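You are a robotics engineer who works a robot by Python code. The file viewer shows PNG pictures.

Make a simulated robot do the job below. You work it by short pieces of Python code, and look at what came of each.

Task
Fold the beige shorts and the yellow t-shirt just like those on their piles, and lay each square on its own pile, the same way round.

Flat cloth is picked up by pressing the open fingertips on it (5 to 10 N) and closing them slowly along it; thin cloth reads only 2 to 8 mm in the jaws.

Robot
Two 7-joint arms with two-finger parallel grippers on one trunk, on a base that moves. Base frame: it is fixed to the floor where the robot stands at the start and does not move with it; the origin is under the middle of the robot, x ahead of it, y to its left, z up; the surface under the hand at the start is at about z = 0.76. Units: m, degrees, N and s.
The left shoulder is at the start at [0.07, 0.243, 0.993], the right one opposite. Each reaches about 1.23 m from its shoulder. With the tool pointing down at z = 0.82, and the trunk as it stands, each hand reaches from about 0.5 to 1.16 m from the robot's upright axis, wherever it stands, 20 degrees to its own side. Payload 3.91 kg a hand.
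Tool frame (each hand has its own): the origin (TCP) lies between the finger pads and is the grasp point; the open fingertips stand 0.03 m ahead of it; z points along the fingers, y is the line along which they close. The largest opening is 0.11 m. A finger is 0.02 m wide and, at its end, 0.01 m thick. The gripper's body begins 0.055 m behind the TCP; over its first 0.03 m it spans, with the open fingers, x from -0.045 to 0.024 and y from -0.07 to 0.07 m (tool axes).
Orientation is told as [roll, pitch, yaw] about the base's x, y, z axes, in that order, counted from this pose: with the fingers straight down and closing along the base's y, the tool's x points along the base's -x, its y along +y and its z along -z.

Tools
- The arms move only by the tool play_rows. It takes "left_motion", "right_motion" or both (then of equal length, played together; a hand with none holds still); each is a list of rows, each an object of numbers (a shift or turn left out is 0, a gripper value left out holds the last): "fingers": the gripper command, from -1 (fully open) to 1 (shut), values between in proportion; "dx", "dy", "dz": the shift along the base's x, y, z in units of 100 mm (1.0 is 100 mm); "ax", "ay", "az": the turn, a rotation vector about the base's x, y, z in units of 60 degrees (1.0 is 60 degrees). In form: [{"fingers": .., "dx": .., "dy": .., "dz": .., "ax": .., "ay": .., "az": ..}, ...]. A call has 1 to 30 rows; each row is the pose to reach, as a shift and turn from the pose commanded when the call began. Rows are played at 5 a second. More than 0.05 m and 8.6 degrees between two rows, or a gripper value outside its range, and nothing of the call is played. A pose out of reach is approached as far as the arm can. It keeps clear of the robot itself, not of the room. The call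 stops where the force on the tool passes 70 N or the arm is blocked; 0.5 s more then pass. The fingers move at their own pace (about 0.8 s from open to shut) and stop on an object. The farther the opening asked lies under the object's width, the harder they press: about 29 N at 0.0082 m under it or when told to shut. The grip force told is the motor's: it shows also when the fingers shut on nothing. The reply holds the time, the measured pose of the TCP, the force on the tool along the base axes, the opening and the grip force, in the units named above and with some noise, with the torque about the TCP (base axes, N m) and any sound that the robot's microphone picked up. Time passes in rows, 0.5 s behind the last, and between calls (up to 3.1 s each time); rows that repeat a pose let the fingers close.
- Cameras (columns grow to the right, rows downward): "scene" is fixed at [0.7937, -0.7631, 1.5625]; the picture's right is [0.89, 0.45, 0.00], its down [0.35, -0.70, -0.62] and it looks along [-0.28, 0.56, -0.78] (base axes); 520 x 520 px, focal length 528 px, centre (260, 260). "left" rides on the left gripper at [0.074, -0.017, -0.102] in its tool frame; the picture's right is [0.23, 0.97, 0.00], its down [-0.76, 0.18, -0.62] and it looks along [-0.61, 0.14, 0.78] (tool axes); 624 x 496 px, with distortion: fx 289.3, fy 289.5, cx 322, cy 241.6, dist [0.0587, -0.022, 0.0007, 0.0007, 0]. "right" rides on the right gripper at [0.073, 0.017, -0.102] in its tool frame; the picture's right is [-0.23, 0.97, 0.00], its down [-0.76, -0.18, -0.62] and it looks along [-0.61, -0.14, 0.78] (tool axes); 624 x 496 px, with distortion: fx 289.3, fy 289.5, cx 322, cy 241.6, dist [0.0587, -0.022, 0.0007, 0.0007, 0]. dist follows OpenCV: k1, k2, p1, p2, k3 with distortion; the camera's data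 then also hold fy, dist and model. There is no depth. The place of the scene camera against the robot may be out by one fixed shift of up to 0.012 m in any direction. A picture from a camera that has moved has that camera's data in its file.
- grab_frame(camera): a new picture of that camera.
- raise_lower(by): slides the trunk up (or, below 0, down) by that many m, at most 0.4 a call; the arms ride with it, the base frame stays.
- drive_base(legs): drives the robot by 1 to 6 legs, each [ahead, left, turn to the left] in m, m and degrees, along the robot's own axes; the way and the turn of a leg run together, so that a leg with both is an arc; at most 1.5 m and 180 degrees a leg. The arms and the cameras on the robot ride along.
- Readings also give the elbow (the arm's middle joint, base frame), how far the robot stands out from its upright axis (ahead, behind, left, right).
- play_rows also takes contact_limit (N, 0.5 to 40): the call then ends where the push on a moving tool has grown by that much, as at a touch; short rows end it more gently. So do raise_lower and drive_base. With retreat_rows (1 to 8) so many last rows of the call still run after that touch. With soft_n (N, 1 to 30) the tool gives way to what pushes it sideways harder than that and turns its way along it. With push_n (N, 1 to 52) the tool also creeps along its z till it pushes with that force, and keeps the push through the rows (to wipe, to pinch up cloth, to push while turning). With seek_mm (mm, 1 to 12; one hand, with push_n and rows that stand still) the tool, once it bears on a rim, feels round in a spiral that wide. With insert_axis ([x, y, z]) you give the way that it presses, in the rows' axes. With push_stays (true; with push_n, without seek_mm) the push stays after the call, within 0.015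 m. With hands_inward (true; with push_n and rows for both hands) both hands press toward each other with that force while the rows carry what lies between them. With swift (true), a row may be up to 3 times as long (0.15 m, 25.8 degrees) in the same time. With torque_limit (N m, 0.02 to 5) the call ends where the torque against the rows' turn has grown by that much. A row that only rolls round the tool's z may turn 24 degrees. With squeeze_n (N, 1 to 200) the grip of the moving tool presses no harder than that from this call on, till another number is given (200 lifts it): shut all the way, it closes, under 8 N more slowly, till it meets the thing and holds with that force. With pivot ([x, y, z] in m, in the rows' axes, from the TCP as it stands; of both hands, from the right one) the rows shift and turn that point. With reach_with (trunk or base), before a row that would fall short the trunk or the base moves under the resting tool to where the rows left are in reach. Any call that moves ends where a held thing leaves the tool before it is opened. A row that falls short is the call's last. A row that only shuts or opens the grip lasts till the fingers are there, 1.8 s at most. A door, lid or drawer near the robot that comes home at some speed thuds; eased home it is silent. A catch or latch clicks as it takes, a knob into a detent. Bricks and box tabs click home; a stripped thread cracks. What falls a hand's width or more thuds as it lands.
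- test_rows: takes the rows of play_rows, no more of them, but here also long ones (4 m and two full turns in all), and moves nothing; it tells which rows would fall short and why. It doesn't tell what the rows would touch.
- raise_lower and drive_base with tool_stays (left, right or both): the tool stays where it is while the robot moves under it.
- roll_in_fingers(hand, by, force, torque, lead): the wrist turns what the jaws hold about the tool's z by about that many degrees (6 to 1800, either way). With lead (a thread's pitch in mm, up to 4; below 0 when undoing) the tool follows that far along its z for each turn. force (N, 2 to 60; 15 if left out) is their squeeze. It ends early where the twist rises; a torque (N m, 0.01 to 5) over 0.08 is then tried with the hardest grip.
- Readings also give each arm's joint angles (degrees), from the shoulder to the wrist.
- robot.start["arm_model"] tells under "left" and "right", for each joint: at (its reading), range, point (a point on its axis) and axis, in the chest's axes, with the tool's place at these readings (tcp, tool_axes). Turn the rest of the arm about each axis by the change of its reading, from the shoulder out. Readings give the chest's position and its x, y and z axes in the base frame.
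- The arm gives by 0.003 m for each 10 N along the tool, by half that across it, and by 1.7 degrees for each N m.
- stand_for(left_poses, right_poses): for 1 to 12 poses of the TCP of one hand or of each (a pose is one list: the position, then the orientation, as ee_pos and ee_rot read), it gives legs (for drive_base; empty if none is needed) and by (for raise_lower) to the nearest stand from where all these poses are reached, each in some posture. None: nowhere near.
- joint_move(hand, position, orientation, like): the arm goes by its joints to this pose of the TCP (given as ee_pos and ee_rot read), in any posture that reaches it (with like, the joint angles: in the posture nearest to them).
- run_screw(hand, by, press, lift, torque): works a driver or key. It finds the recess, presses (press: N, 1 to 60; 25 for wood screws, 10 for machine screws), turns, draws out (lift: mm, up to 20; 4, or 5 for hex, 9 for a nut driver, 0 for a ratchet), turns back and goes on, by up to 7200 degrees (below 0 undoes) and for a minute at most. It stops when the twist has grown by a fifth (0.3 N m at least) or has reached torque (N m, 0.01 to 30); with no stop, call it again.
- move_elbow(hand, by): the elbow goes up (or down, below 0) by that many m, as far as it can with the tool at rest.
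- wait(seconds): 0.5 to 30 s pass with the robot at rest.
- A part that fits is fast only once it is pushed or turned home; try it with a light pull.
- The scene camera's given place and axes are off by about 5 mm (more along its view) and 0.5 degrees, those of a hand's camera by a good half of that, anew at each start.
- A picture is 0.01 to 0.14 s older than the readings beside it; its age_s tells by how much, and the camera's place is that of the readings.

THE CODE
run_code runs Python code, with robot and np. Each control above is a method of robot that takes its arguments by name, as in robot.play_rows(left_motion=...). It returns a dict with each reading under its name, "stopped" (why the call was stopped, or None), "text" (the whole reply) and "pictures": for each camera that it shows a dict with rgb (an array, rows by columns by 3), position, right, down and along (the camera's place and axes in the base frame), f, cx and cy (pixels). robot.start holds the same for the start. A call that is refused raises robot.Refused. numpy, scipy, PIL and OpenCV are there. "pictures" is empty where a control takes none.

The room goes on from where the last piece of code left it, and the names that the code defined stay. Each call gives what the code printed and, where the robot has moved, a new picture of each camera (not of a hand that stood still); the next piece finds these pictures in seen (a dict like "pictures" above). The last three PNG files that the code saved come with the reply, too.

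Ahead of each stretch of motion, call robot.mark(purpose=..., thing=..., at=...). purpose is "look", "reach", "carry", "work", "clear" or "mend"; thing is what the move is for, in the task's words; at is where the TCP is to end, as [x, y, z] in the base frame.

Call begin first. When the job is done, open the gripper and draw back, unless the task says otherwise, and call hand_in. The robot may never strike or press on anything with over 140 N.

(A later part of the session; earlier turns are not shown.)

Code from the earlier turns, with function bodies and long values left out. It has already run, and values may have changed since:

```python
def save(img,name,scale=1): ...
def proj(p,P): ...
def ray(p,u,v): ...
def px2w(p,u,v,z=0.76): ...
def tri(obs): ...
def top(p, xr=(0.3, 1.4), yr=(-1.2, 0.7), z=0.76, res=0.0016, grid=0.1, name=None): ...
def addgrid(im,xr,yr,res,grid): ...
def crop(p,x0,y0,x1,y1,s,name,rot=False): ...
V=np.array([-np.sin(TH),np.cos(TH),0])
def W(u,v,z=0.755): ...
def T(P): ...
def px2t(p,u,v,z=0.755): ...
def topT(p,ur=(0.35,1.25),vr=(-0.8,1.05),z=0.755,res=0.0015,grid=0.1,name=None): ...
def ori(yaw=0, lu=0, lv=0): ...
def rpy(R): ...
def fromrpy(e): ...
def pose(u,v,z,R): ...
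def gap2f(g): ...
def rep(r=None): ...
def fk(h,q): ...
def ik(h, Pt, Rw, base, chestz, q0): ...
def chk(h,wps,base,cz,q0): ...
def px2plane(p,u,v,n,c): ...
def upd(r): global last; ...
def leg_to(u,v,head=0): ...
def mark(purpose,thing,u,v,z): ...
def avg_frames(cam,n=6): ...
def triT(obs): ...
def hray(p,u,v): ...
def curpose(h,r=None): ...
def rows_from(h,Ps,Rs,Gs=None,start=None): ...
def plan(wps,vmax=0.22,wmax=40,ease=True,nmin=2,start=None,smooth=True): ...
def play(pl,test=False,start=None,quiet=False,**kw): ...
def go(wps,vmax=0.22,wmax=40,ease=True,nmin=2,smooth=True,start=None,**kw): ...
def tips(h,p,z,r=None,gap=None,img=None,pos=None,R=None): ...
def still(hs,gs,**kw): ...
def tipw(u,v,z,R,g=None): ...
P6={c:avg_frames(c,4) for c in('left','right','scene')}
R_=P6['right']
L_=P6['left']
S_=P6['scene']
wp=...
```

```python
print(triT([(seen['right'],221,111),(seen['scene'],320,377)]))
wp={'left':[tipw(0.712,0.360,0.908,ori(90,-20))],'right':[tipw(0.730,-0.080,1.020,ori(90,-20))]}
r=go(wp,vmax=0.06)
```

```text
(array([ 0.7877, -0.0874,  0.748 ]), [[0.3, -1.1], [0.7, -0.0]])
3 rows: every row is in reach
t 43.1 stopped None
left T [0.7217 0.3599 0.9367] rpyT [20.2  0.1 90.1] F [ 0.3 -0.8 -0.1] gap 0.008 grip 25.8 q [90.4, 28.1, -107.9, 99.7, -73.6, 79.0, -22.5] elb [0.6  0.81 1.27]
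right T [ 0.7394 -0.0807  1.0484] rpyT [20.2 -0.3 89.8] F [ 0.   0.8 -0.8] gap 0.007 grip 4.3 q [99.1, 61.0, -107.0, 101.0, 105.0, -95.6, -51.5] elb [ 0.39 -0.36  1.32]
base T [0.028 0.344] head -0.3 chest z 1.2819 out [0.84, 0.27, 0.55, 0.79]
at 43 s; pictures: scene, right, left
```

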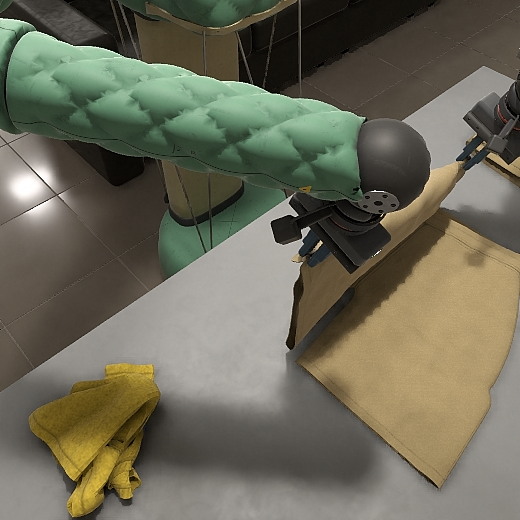

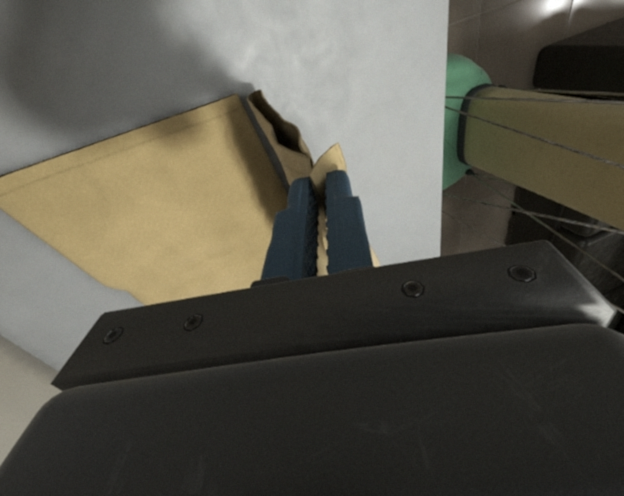

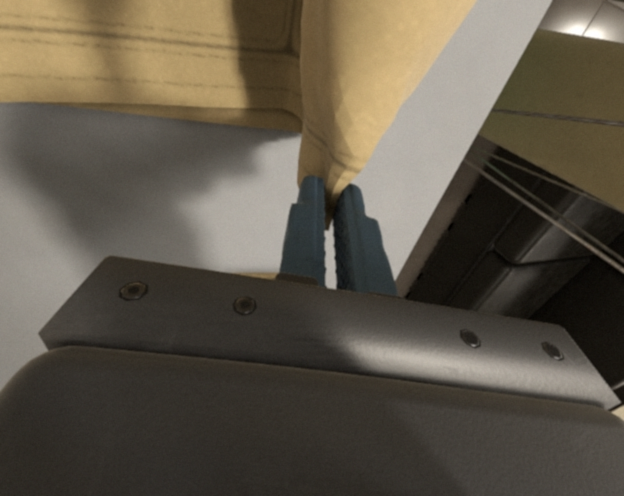

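```python
wp={}
for h,cc,L,vv,ue in(('left',0.705,0.140,0.360,0.830),('right',0.740,0.222,-0.081,0.937)):
    w=[]
    for a in(105,130,155):
        w.append(tipw(cc-L*np.cos(np.radians(a))-0.013,vv,0.770+L*np.sin(np.radians(a)),ori(90,-20-(a-90)/13)))
    w.append(tipw(ue,vv,0.795,ori(90,-27)))
    wp[h]=w
mark('work','beige shorts',0.843,0.36,0.82)
r=go(wp,vmax=0.15)
topT(r['pictures']['scene'] if 'scene' in r['pictures'] else avg_frames('scene',1),(0.62,1.08),(-0.15,0.45),z=0.768,res=0.0006,grid=0.05,name='a.png')
```

```text
13 rows: every row is in reach
t 46.5 stopped None
left T [0.8436 0.3603 0.8213] rpyT [26.7  0.  89.9] F [ 0.5 -1.2 -0.3] gap 0.0073 grip 23.5 q [81.3, 18.2, -107.9, 70.8, -70.3, 84.0, -40.8] elb [0.62 0.72 1.19]
right T [ 0.9506 -0.0803  0.8214] rpyT [27.   0.3 90.4] F [-0.1  0.6 -0.1] gap 0.007 grip 4.6 q [80.3, 31.5, -108.3, 46.8, 106.0, -93.1, -77.0] elb [ 0.57 -0.16  1.19]
base T [0.028 0.344] head -0.3 chest z 1.2819 out [1.07, 0.27, 0.47, 0.58]
at 47 s; pictures: scene, right, left, a.png
```

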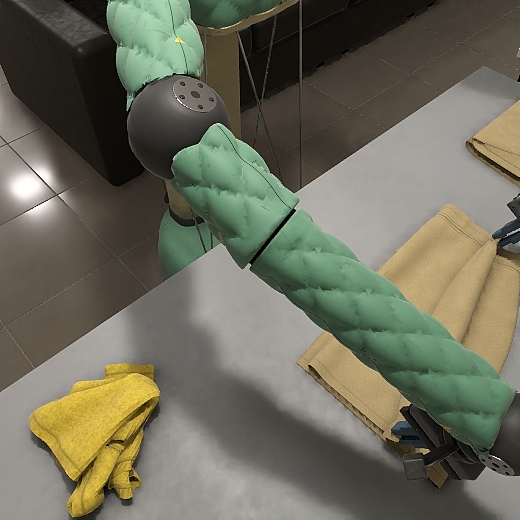

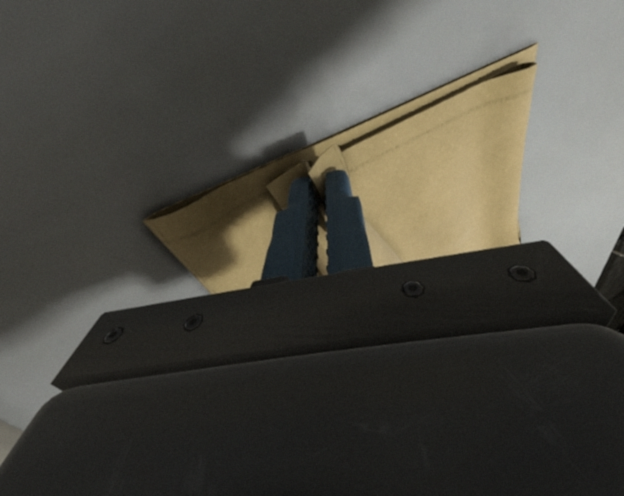

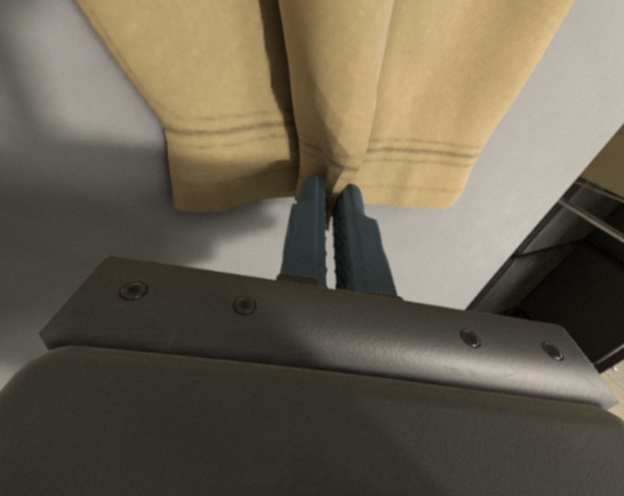

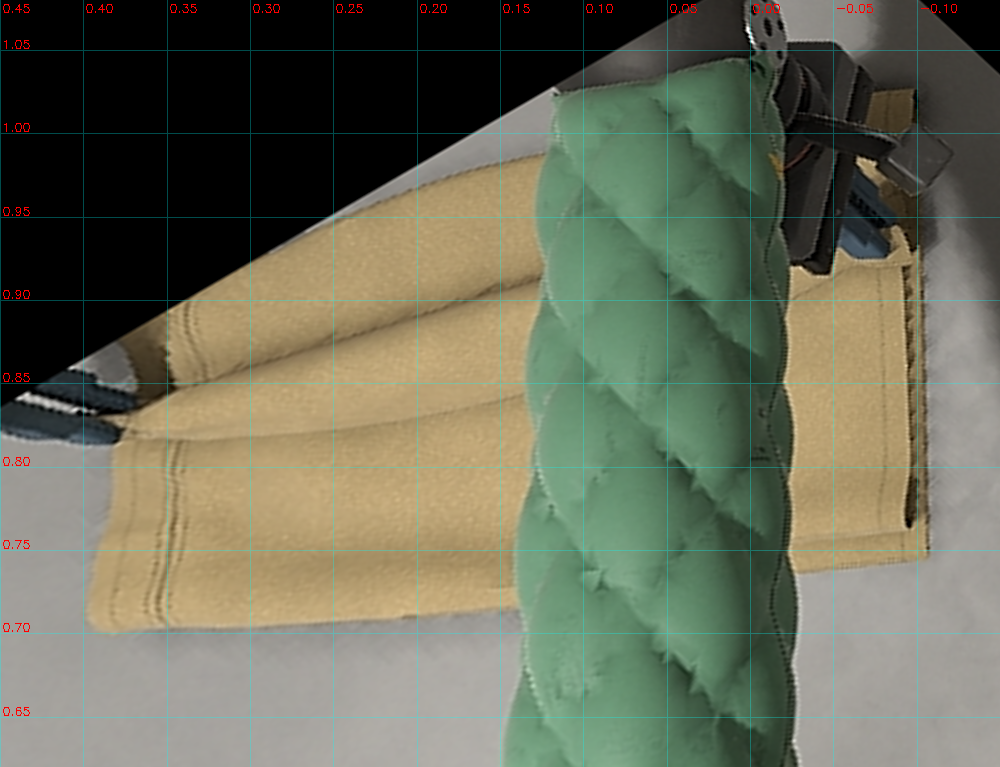

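```python
mark('clear','beige shorts',0.85,0.36,0.827)
wp={'left':[tipw(0.836,0.360,0.800,ori(90,-27),0.045)],'right':[tipw(0.943,-0.081,0.800,ori(90,-27),0.045)]}
r=go(wp,nmin=3)
```

```text
3 rows: every row is in reach
t 47.5 stopped None
left T [0.8491 0.3597 0.8266] rpyT [27.2  0.3 89.9] F [-0.  -0.2 -0.4] gap 0.0455 grip 0.2 q [81.8, 17.8, -108.4, 69.8, -68.9, 84.3, -41.8] elb [0.62 0.71 1.2 ]
right T [ 0.9568 -0.0818  0.8266] rpyT [27.1  0.1 89.9] F [ 0.  -0.1  0.1] gap 0.0448 grip 0.2 q [80.3, 30.8, -107.9, 45.0, 106.3, -93.8, -77.6] elb [ 0.57 -0.15  1.19]
base T [0.028 0.344] head -0.3 chest z 1.2821 out [1.08, 0.27, 0.47, 0.58]
at 48 s; pictures: scene, right, left
```

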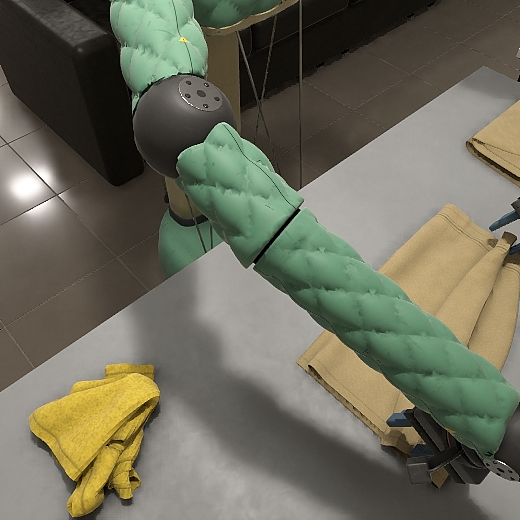

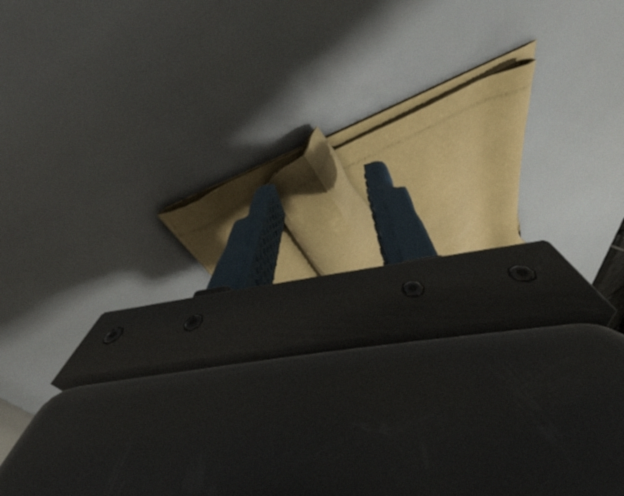

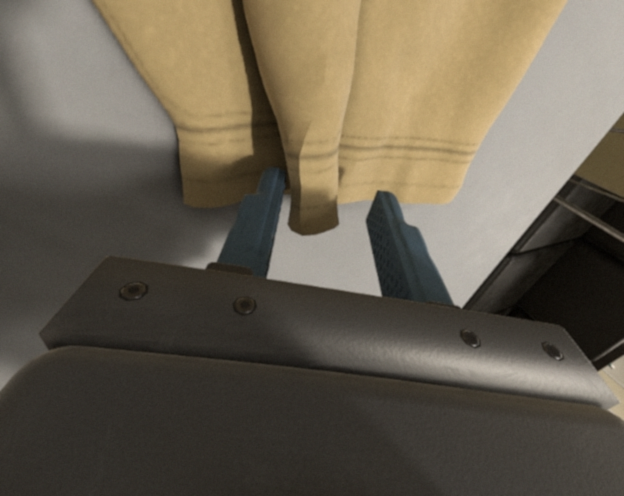

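```python
mark('mend','beige shorts',0.785,0.275,0.7985)
wp={'left':[((0.85,0.36,0.865),ori(95,-20),0.055),((0.79,0.285,0.86),ori(165,0),0.08),((0.783,0.275,0.803),ori(180),0.08)],
    'right':[((0.955,-0.08,0.865),ori(95,-20),0.055),((0.835,0.01,0.86),ori(165,0),0.08),((0.825,0.02,0.803),ori(180),0.08)]}
r=go(wp,vmax=0.15)
```

```text
15 rows: every row is in reach
t 51.4 stopped None
left T [0.7828 0.2751 0.8029] rpyT [   0.    -0.2 -179.9] F [-0.  -0.5  0. ] gap 0.0784 grip 0.1 q [88.6, 14.8, -119.5, 89.7, -91.9, 59.9, 76.3] elb [0.63 0.69 1.25]
right T [0.8251 0.0207 0.8033] rpyT [ -0.4  -0.2 179.9] F [-0.1 -0.1  0.2] gap 0.0808 grip 0.2 q [82.8, 47.7, -110.3, 92.5, 83.2, -64.2, -133.1] elb [ 0.48 -0.28  1.22]
base T [0.028 0.344] head -0.3 chest z 1.282 out [0.9, 0.27, 0.44, 0.72]
at 51 s; pictures: scene, right, left
```

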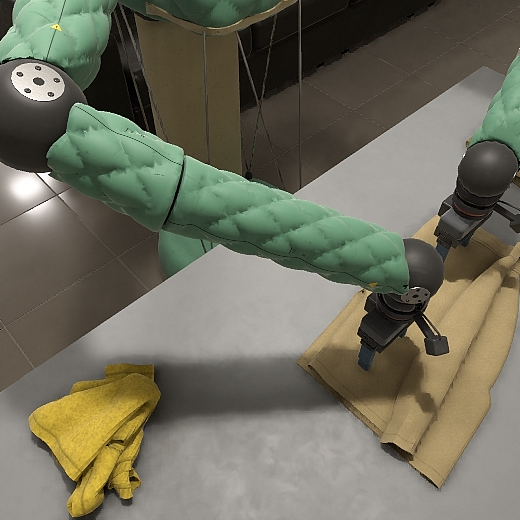

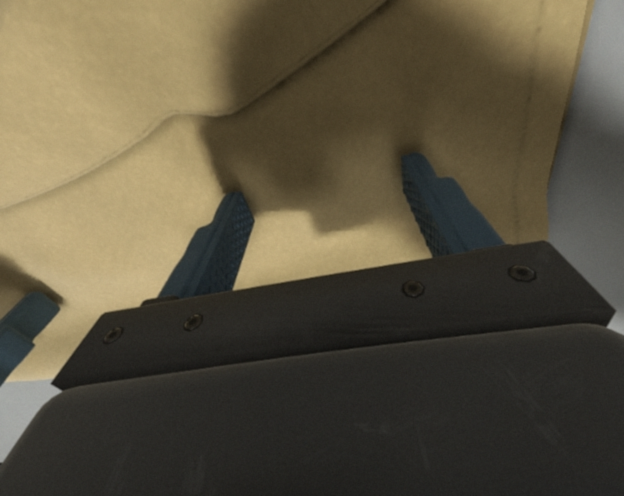

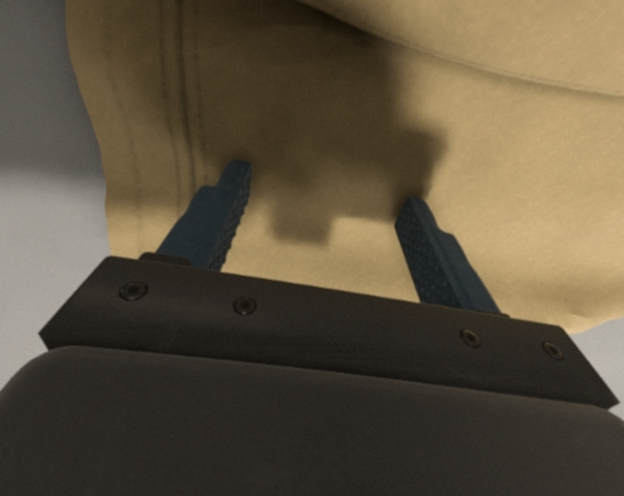

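```python
mark('mend','beige shorts',0.90,0.275,0.80)
wp={'left':[((0.80,0.275,0.7995),ori(180)),((0.885,0.275,0.7995),ori(180))],
    'right':[((0.845,0.02,0.799),ori(180)),((0.955,0.02,0.799),ori(180))]}
r=go(wp,vmax=0.08)
```

```text
10 rows: every row is in reach
t 53.8 stopped None
left T [0.8864 0.2752 0.7995] rpyT [   0.    -0.2 -179.9] F [-0.2 -0.2 -0.4] gap 0.0784 grip 0.1 q [86.0, 11.1, -116.9, 73.2, -85.9, 62.1, 62.5] elb [0.64 0.65 1.23]
right T [0.9549 0.0197 0.7988] rpyT [  0.    0.2 180. ] F [-0.1  0.2  0. ] gap 0.0798 grip 0.0 q [80.6, 37.1, -106.5, 70.1, 89.6, -66.1, -146.0] elb [ 0.54 -0.2   1.2 ]
base T [0.028 0.344] head -0.3 chest z 1.2824 out [1.03, 0.27, 0.41, 0.64]
at 54 s; pictures: scene, right, left
```

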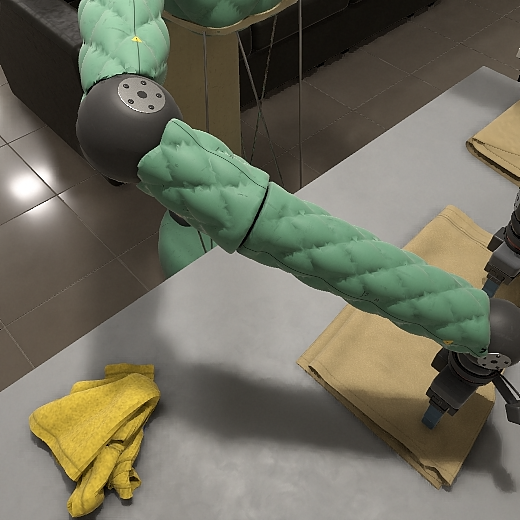

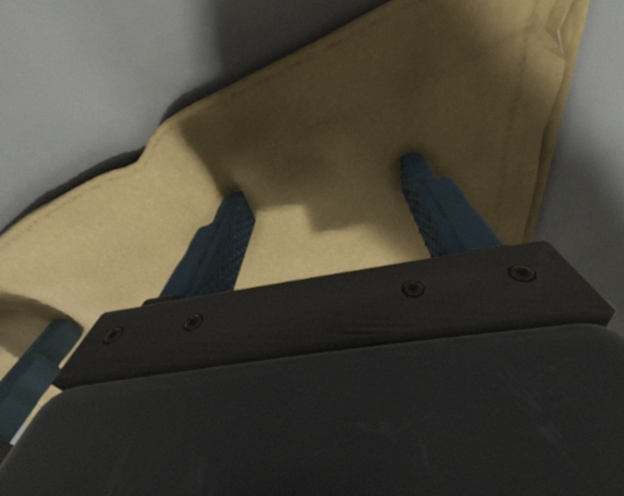

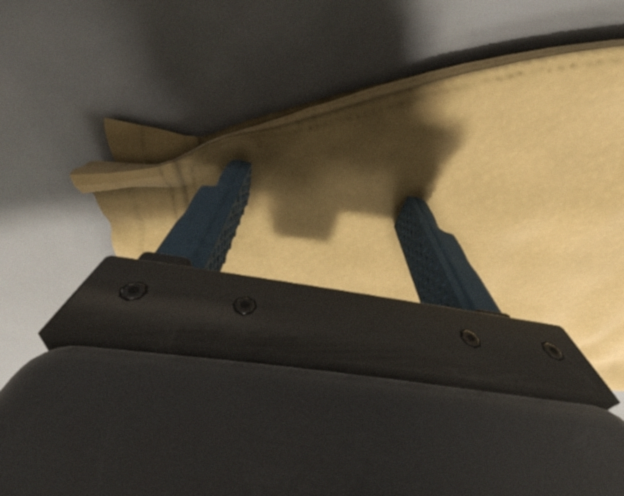

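```python
P7={c:avg_frames(c,4) for c in('left','right','scene')}
def bright(p,g=1.6):
    q=dict(p); q['rgb']=np.clip(p['rgb'].astype(float)*g,0,255).astype(np.uint8); return q
crop(bright(P7['left']),40,80,300,280,4,'a.png')
crop(bright(P7['right'],1.9),420,0,624,260,4,'b.png')
crop(P7['scene'],280,330,520,510,4,'c.png')
```

```text
at 54 s; pictures: a.png, b.png, c.png
```

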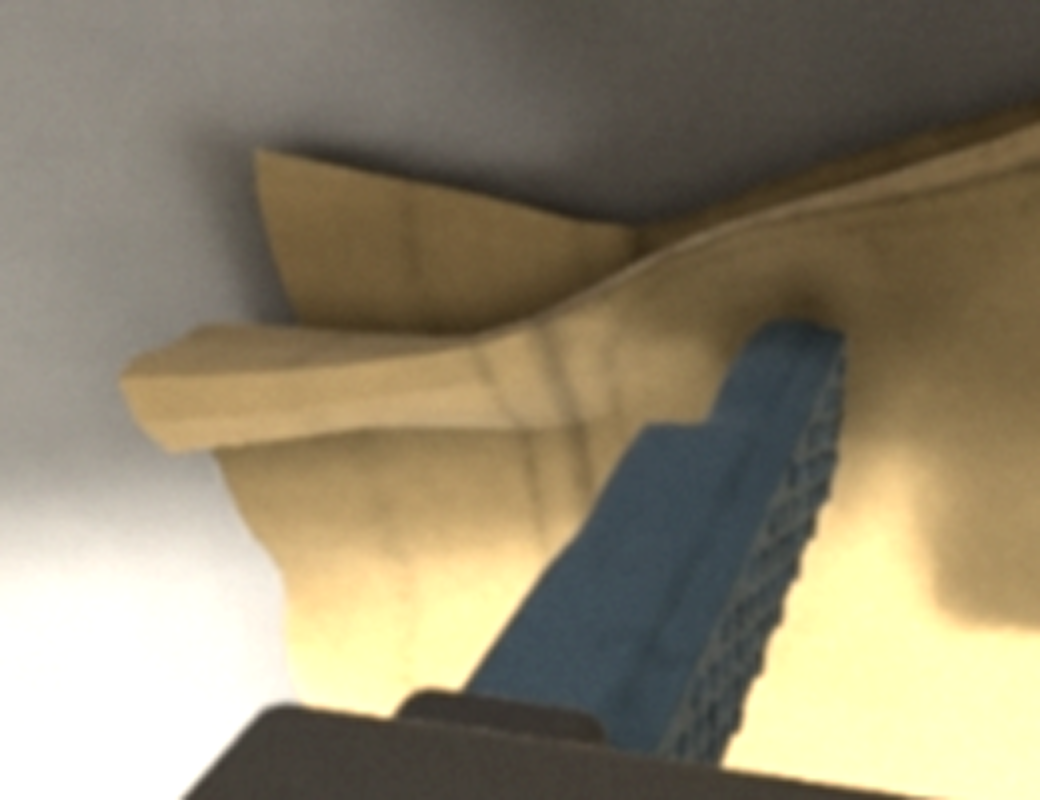

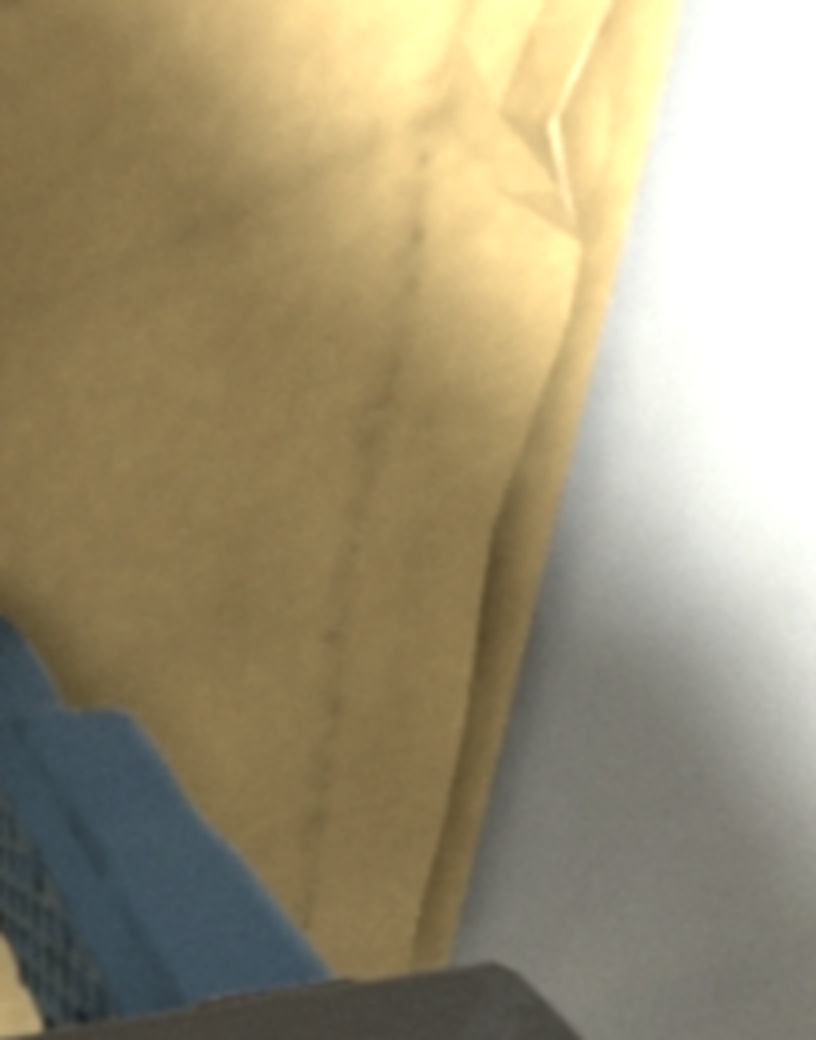

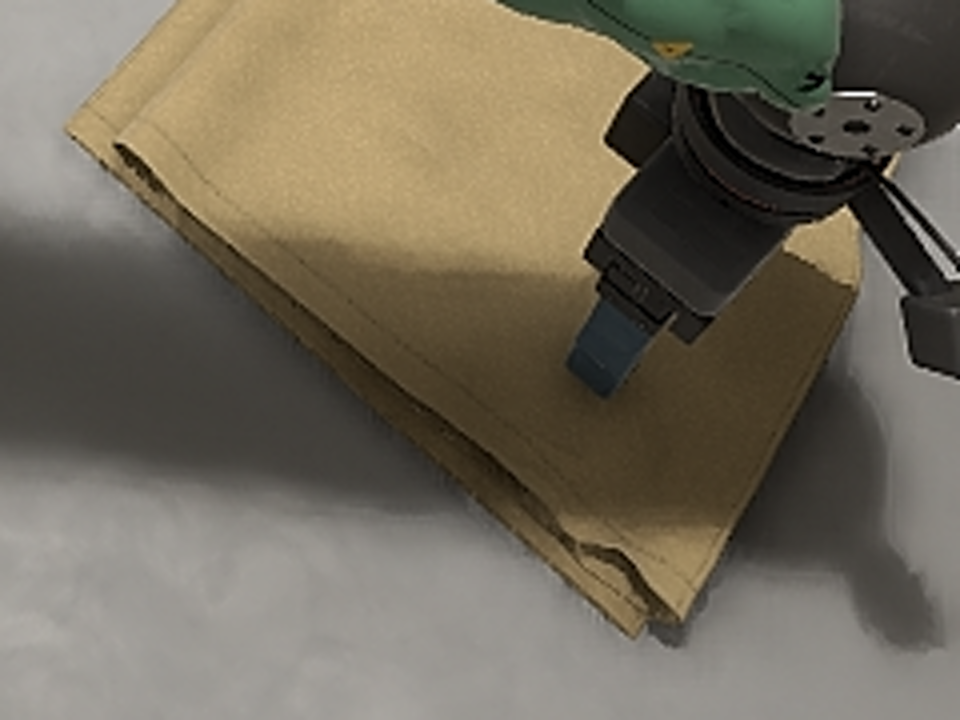

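```python
mark('mend','beige shorts',0.915,0.323,0.80)
wp={'left':[((0.875,0.277,0.816),ori(180)),((0.832,0.315,0.816),ori(180)),((0.835,0.323,0.7995),ori(180)),((0.875,0.323,0.799),ori(180)),((0.912,0.323,0.799),ori(180))],
    'right':[((0.957,0.02,0.82),ori(180)),((0.96,0.04,0.85),ori(180)),((0.96,0.045,0.855),ori(180)),((0.962,0.06,0.86),ori(180)),((0.963,0.07,0.86),ori(180))]}
r=go(wp,vmax=0.08)
```

```text
13 rows: every row is in reach
t 56.7 stopped None
left T [0.9115 0.3226 0.799 ] rpyT [   0.    -0.3 -179.9] F [-0.5 -0.2  0.5] gap 0.0784 grip 0.0 q [85.8, 14.0, -116.6, 71.6, -85.2, 62.3, 57.9] elb [0.63 0.68 1.23]
right T [0.9626 0.0704 0.8597] rpyT [1.0e-01 2.0e-01 1.8e+02] F [ 0.1 -0.1  0.3] gap 0.0798 grip 0.1 q [84.6, 35.2, -106.2, 73.0, 90.6, -69.7, -141.9] elb [ 0.55 -0.19  1.23]
base T [0.028 0.344] head -0.3 chest z 1.2824 out [1.04, 0.27, 0.44, 0.62]
at 57 s; pictures: scene, right, left
```

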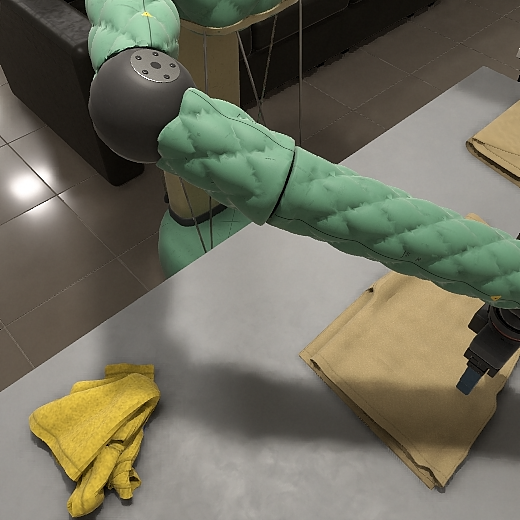

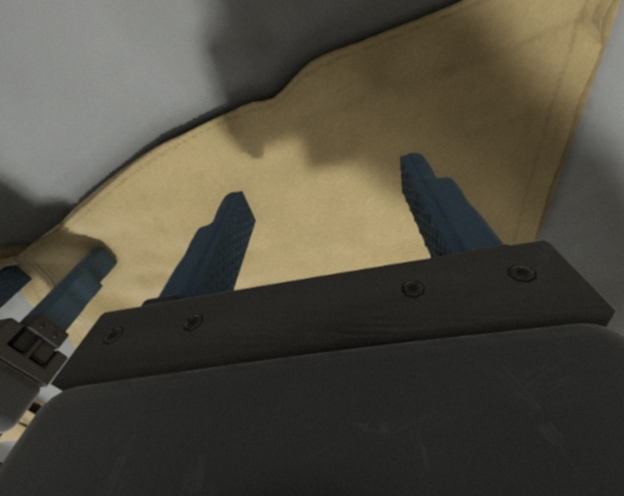

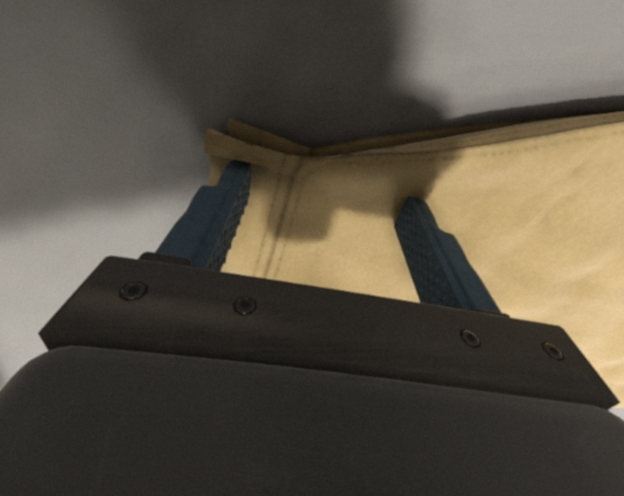

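```python
mark('reach','beige shorts',0.78,0.13,0.90)
wp={'left':[((0.905,0.322,0.84),ori(180),0.07),((0.86,0.27,0.93),ori(180),0.055)],
    'right':[((0.963,0.07,0.87),ori(180),0.07),((0.963,0.07,0.93),ori(180),0.055)]}
r=go(wp,vmax=0.15)
```

```text
7 rows: every row is in reach
t 59.1 stopped None
left T [0.8605 0.27   0.9302] rpyT [-1.000e-01  4.000e-01 -1.798e+02] F [ 0.  -0.1 -0.1] gap 0.0553 grip 0.0 q [95.0, 14.5, -114.7, 84.0, -83.2, 67.0, 67.8] elb [0.63 0.68 1.32]
right T [0.9632 0.0695 0.9306] rpyT [  0.2  -0.3 180. ] F [ 0.2  0.3 -0.1] gap 0.056 grip 0.1 q [88.7, 36.6, -105.3, 75.6, 92.5, -74.1, -141.4] elb [ 0.55 -0.2   1.27]
base T [0.028 0.344] head -0.3 chest z 1.2862 out [1.04, 0.27, 0.44, 0.63]
at 59 s; pictures: scene, right, left
```

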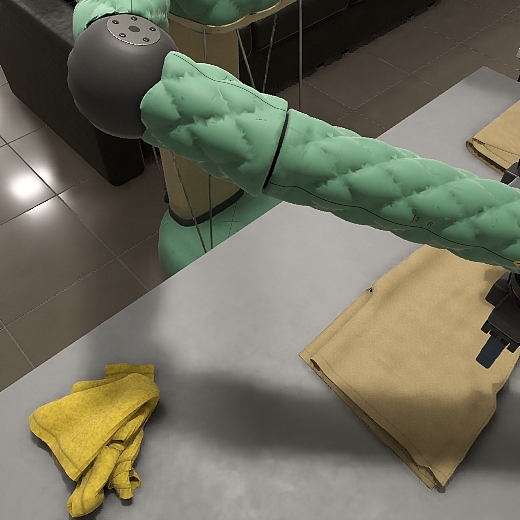

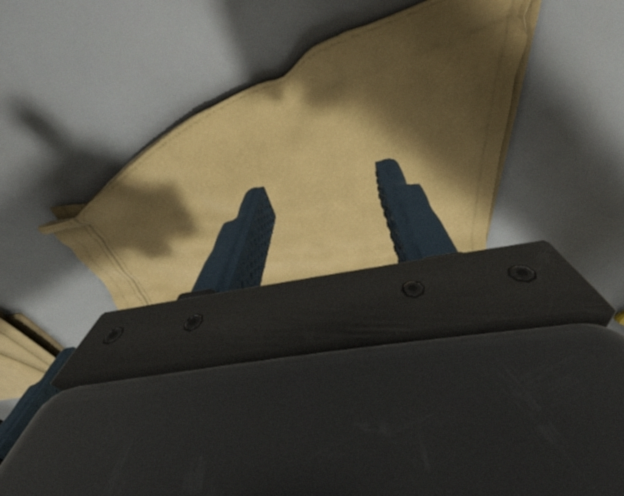

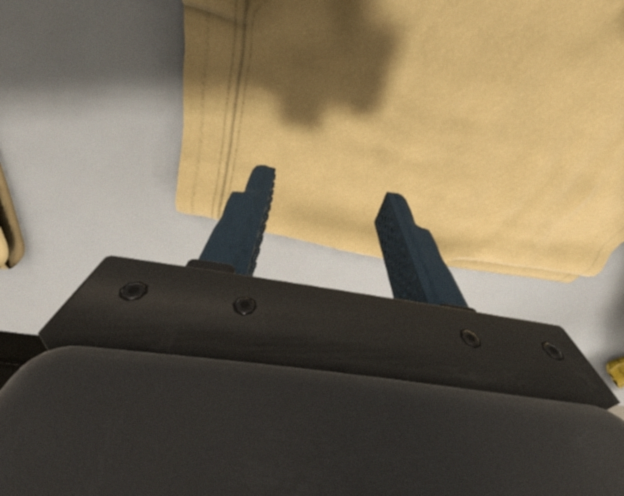

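```python
P8={c:avg_frames(c,4) for c in('left','right','scene')}
for c,n in(('scene','a'),('left','b'),('right','c')):
    topT(bright(P8[c],1.15),(0.66,1.1),(-0.15,0.45),z=0.767,res=0.0006,grid=0.05,name=n+'.png')
```

```text
at 59 s; pictures: a.png, b.png, c.png
```

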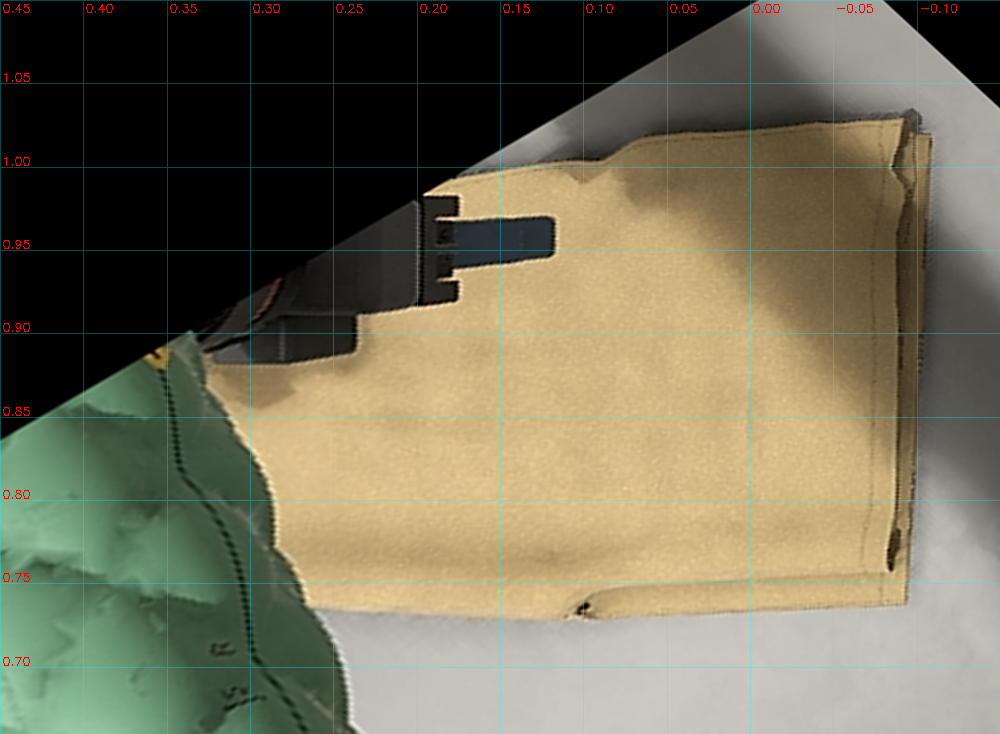

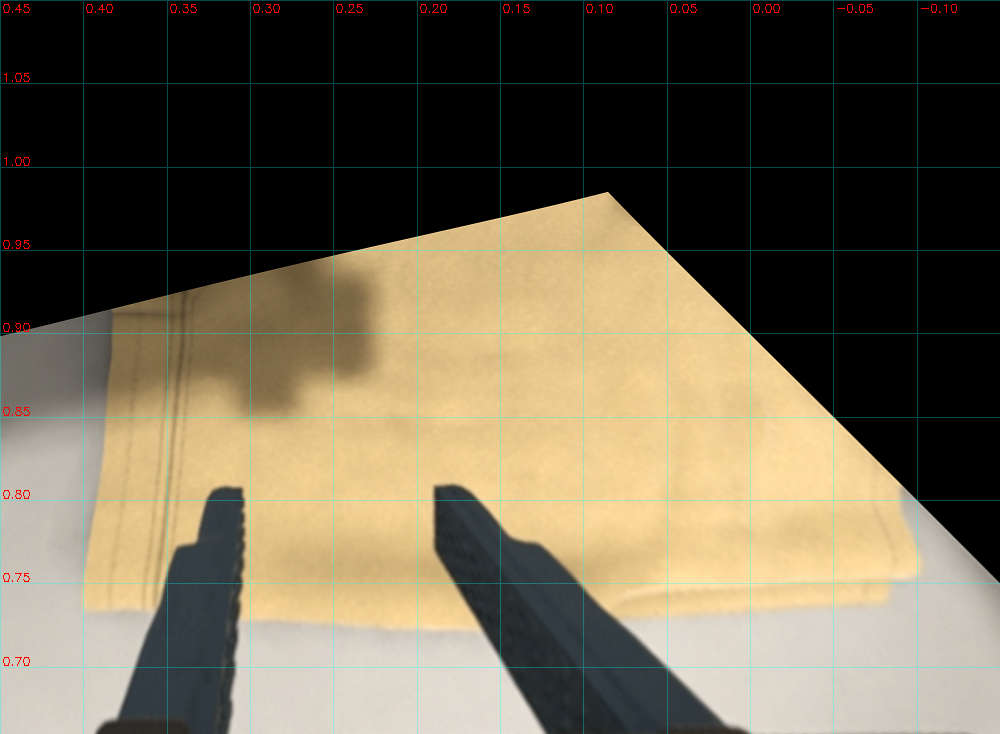

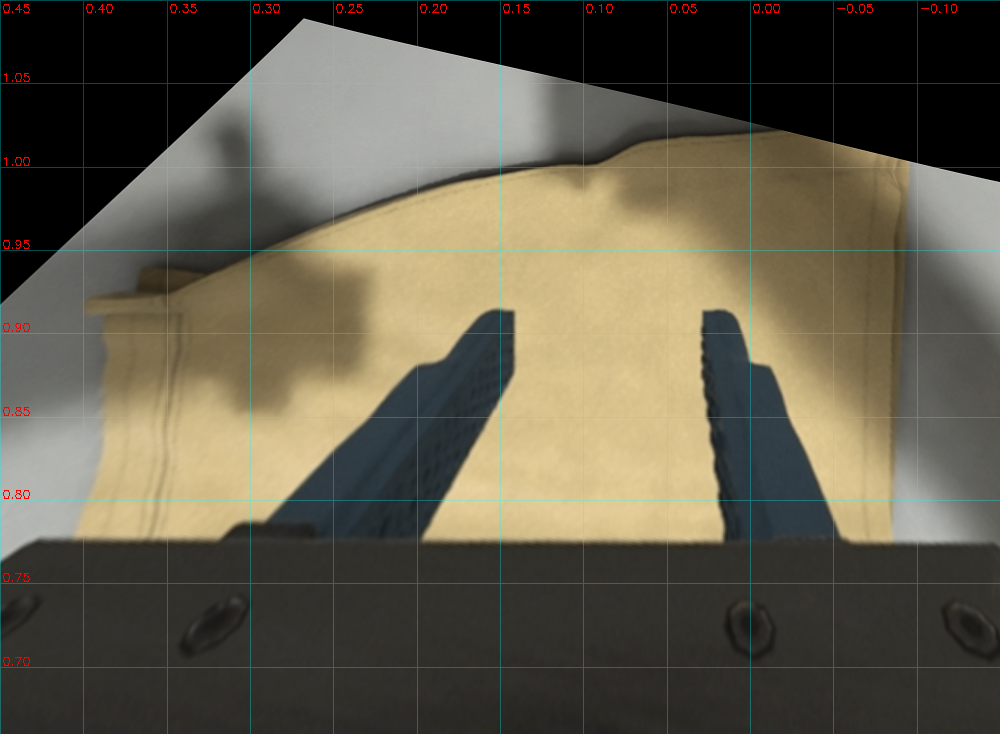

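```python
mark('reach','beige shorts',0.762,0.115,0.797)
wp={'left':[((0.77,0.125,0.86),ori(177),0.055),((0.762,0.115,0.803),ori(177),0.055)],
    'right':[((0.970,0.10,0.86),ori(177),0.055),((0.972,0.104,0.803),ori(177),0.055)]}
r=go(wp,vmax=0.16,quiet=True)
if r:
    r=still(['left','right'],[None]*6,push_n=8); rep()
```

```text
10 rows: every row is in reach
t 63.1 stopped None
left T [0.7613 0.1149 0.7944] rpyT [  0.   0. 177.] F [-0.6  2.1 10.3] gap 0.0553 grip 0.1 q [85.9, -0.4, -118.0, 78.6, -89.2, 61.6, 77.3] elb [0.64 0.54 1.23]
right T [0.9718 0.1049 0.7944] rpyT [  0.    0.  177.4] F [-0.9 -0.9  7.5] gap 0.0546 grip 0.0 q [80.3, 29.8, -106.8, 66.3, 90.3, -66.5, -139.9] elb [ 0.57 -0.14  1.19]
base T [0.028 0.344] head -0.3 chest z 1.283 out [1.04, 0.27, 0.32, 0.58]
at 63 s; pictures: scene, right, left
```

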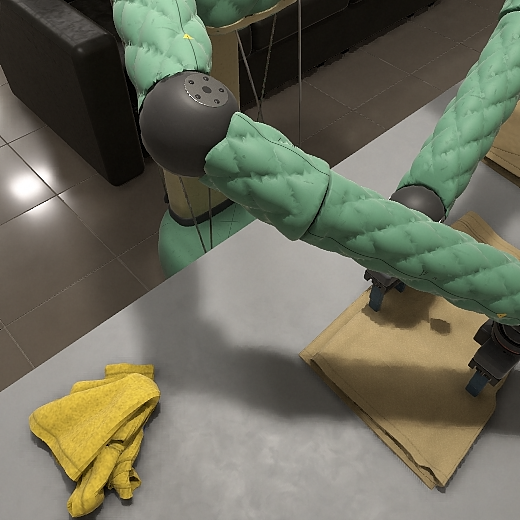

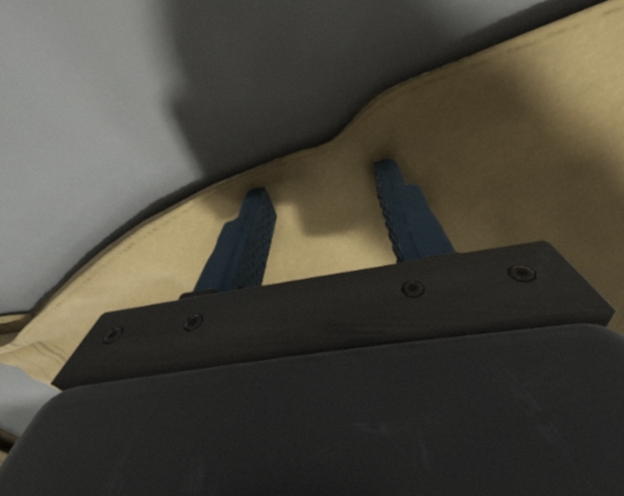

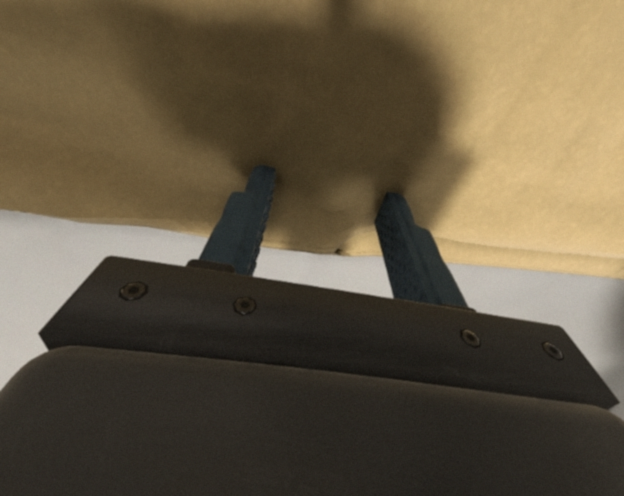

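```python
mark('work','beige shorts',0.762,0.115,0.795)
r=still(['left','right'],[0.046,0.037,0.028,0.019,0.0],push_n=8); rep()
```

```text
t 65.7 stopped None
left T [0.7613 0.1146 0.7946] rpyT [ 1.000e-01 -1.000e-01  1.767e+02] F [ 1.  -0.8  8.7] gap 0.0115 grip 28.2 q [85.9, -0.3, -117.8, 78.6, -89.1, 61.6, 76.9] elb [0.64 0.55 1.23]
right T [0.9714 0.1051 0.7952] rpyT [-2.000e-01 -1.000e-01  1.774e+02] F [-1.3  0.1  7. ] gap 0.0084 grip 28.5 q [80.2, 29.9, -106.4, 66.5, 90.2, -66.7, -139.9] elb [ 0.57 -0.14  1.19]
base T [0.028 0.344] head -0.3 chest z 1.2828 out [1.04, 0.27, 0.32, 0.58]
at 66 s; pictures: scene, right, left
```

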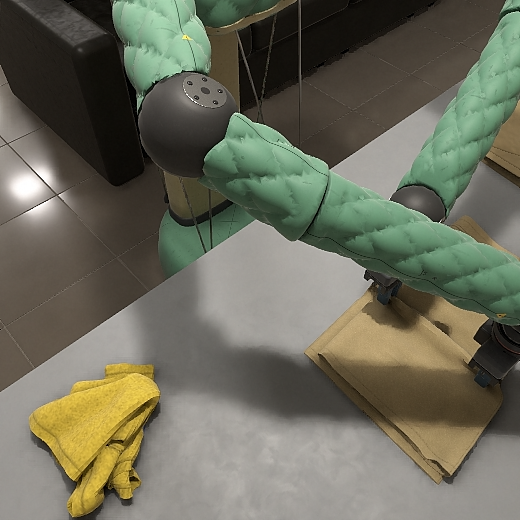

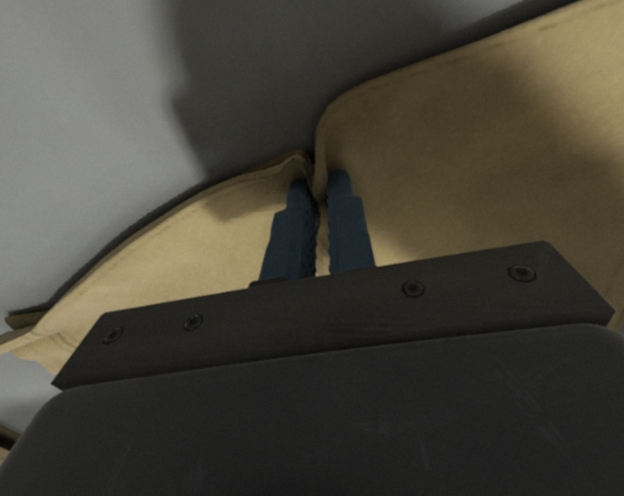

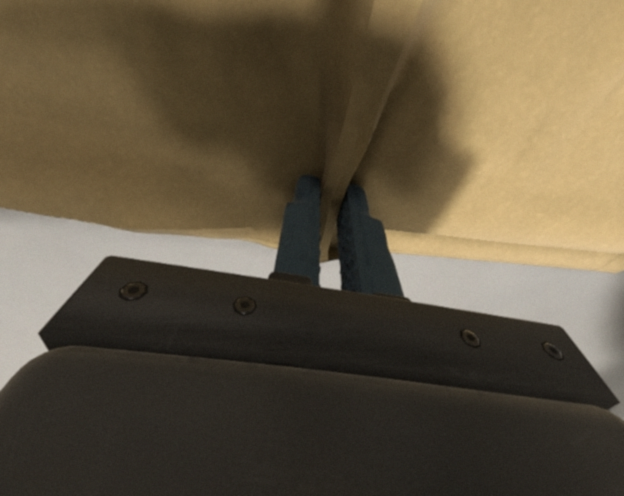

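```python
mark('carry','beige shorts',0.762,0.115,0.865)
wp={'left':[((0.7613,0.1146,0.865),ori(177))],'right':[((0.9714,0.105,0.865),ori(177))]}
r=go(wp,vmax=0.08)
```

```text
7 rows: every row is in reach
t 67.6 stopped None
left T [0.7619 0.1152 0.8619] rpyT [ 1.000e-01 -2.000e-01  1.773e+02] F [ 0.3 -0.1 -1. ] gap 0.0105 grip 24.4 q [90.4, 1.4, -115.2, 82.9, -86.8, 64.8, 78.5] elb [0.64 0.56 1.27]
right T [0.9719 0.1042 0.8609] rpyT [  0.    0.  176.9] F [ 0.2 -0.5 -0.6] gap 0.008 grip 29.2 q [84.5, 32.1, -105.8, 71.1, 91.1, -70.4, -137.7] elb [ 0.57 -0.16  1.23]
base T [0.028 0.344] head -0.3 chest z 1.2818 out [1.04, 0.27, 0.32, 0.6]
at 68 s; pictures: scene, right, left
```

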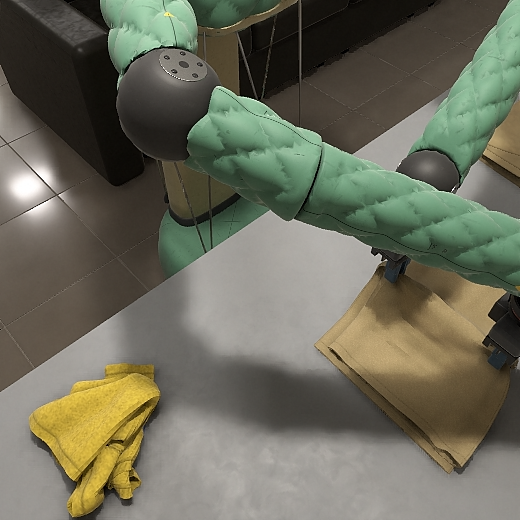

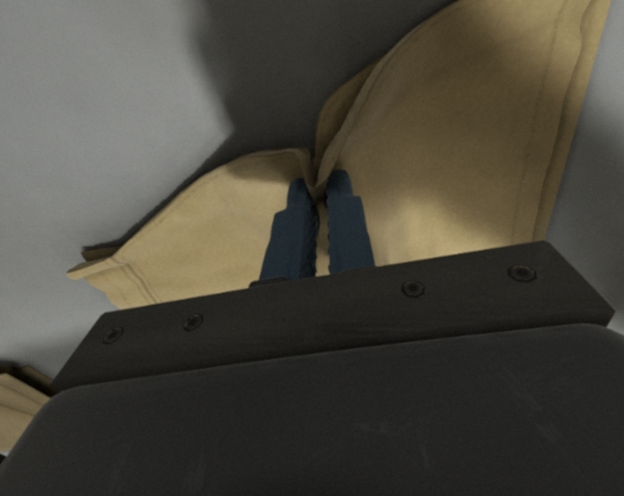

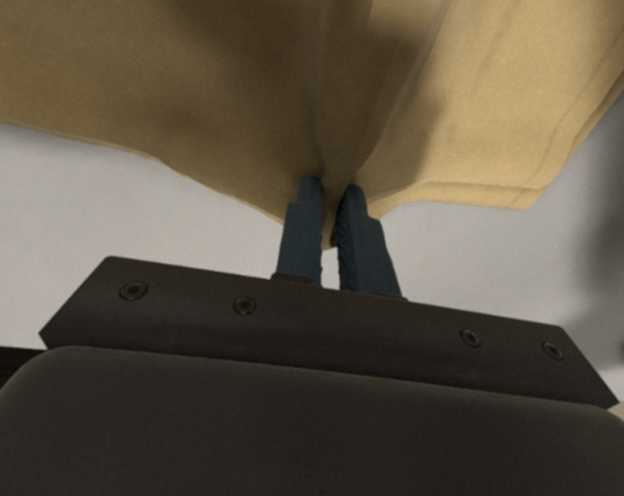

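```python
mark('carry','beige shorts',0.762,0.125,1.10)
wp={'left':[((0.7613,0.125,1.10),ori(177))],'right':[((0.9714,0.115,1.10),ori(177))]}
r=go(wp,vmax=0.13)
```

```text
11 rows: every row is in reach
t 71.0 stopped None
left T [0.7606 0.1247 1.1003] rpyT [-1.000e-01  2.000e-01  1.771e+02] F [ 0.7 -0.3 -1.8] gap 0.0095 grip 21.9 q [104.4, 6.0, -105.7, 89.8, -76.1, 76.1, 77.6] elb [0.63 0.6  1.41]
right T [0.9709 0.1147 1.1002] rpyT [  0.    0.  176.9] F [-0.6 -0.  -1.1] gap 0.008 grip 29.3 q [98.2, 34.8, -101.6, 77.4, 97.6, -84.4, -135.6] elb [ 0.56 -0.18  1.34]
base T [0.028 0.344] head -0.3 chest z 1.2827 out [1.04, 0.27, 0.34, 0.62]
at 71 s; pictures: scene, right, left
```

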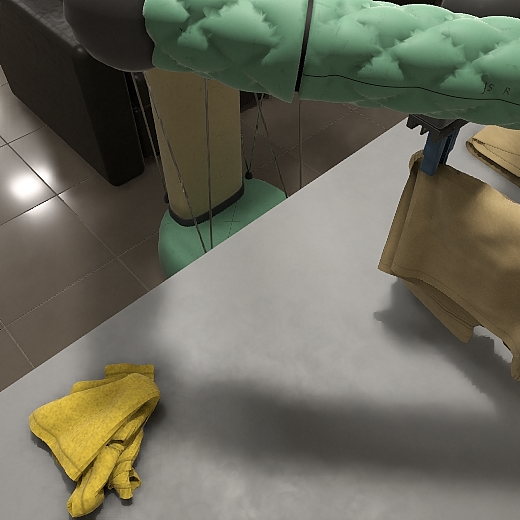

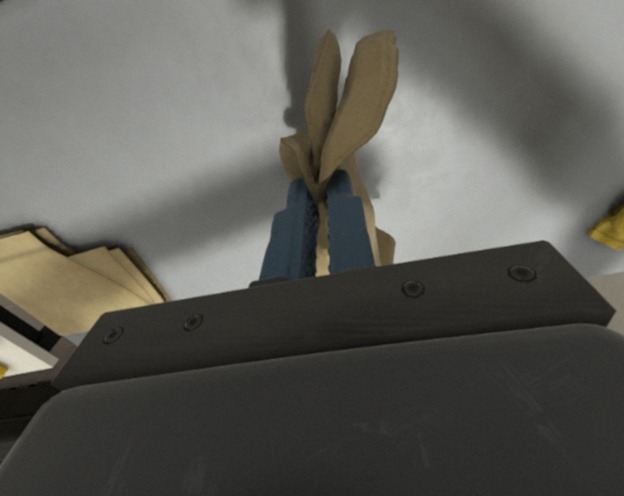

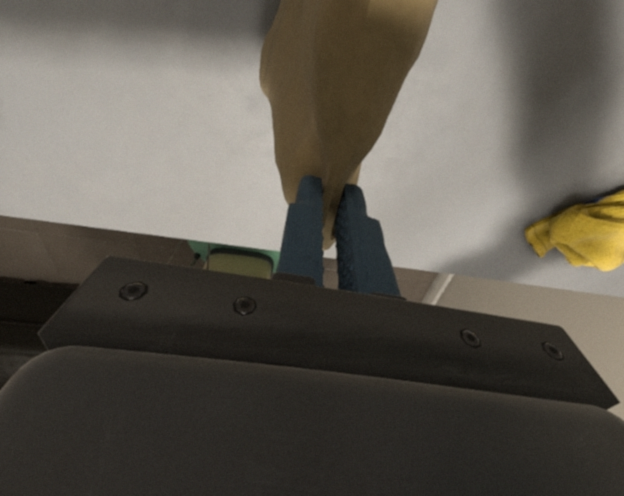

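```python
P9={c:avg_frames(c,4) for c in('left','right','scene')}
crop(bright(P9['scene'],1.3),360,110,520,400,4,'a.png')
crop(bright(P9['right'],1.5),250,10,430,280,4,'b.png')
for nm,(a,b) in {'waist1':(470,343),'waist2':(517,378),'hem in':(380,269)}.items():
    print(nm,[np.round(T(px2plane(P9['scene'],a,b,V,vv)),3) for vv in(0.10,0.13,0.16)])
```

```text
waist1 [array([0.929, 0.1  , 0.821]), array([0.925, 0.13 , 0.779]), array([0.92 , 0.16 , 0.737])]
waist2 [array([1.012, 0.1  , 0.821]), array([1.012, 0.13 , 0.779]), array([1.013, 0.16 , 0.738])]
hem in [array([0.742, 0.1  , 0.836]), array([0.727, 0.13 , 0.796]), array([0.712, 0.16 , 0.755])]
at 74 s; pictures: a.png, b.png
```

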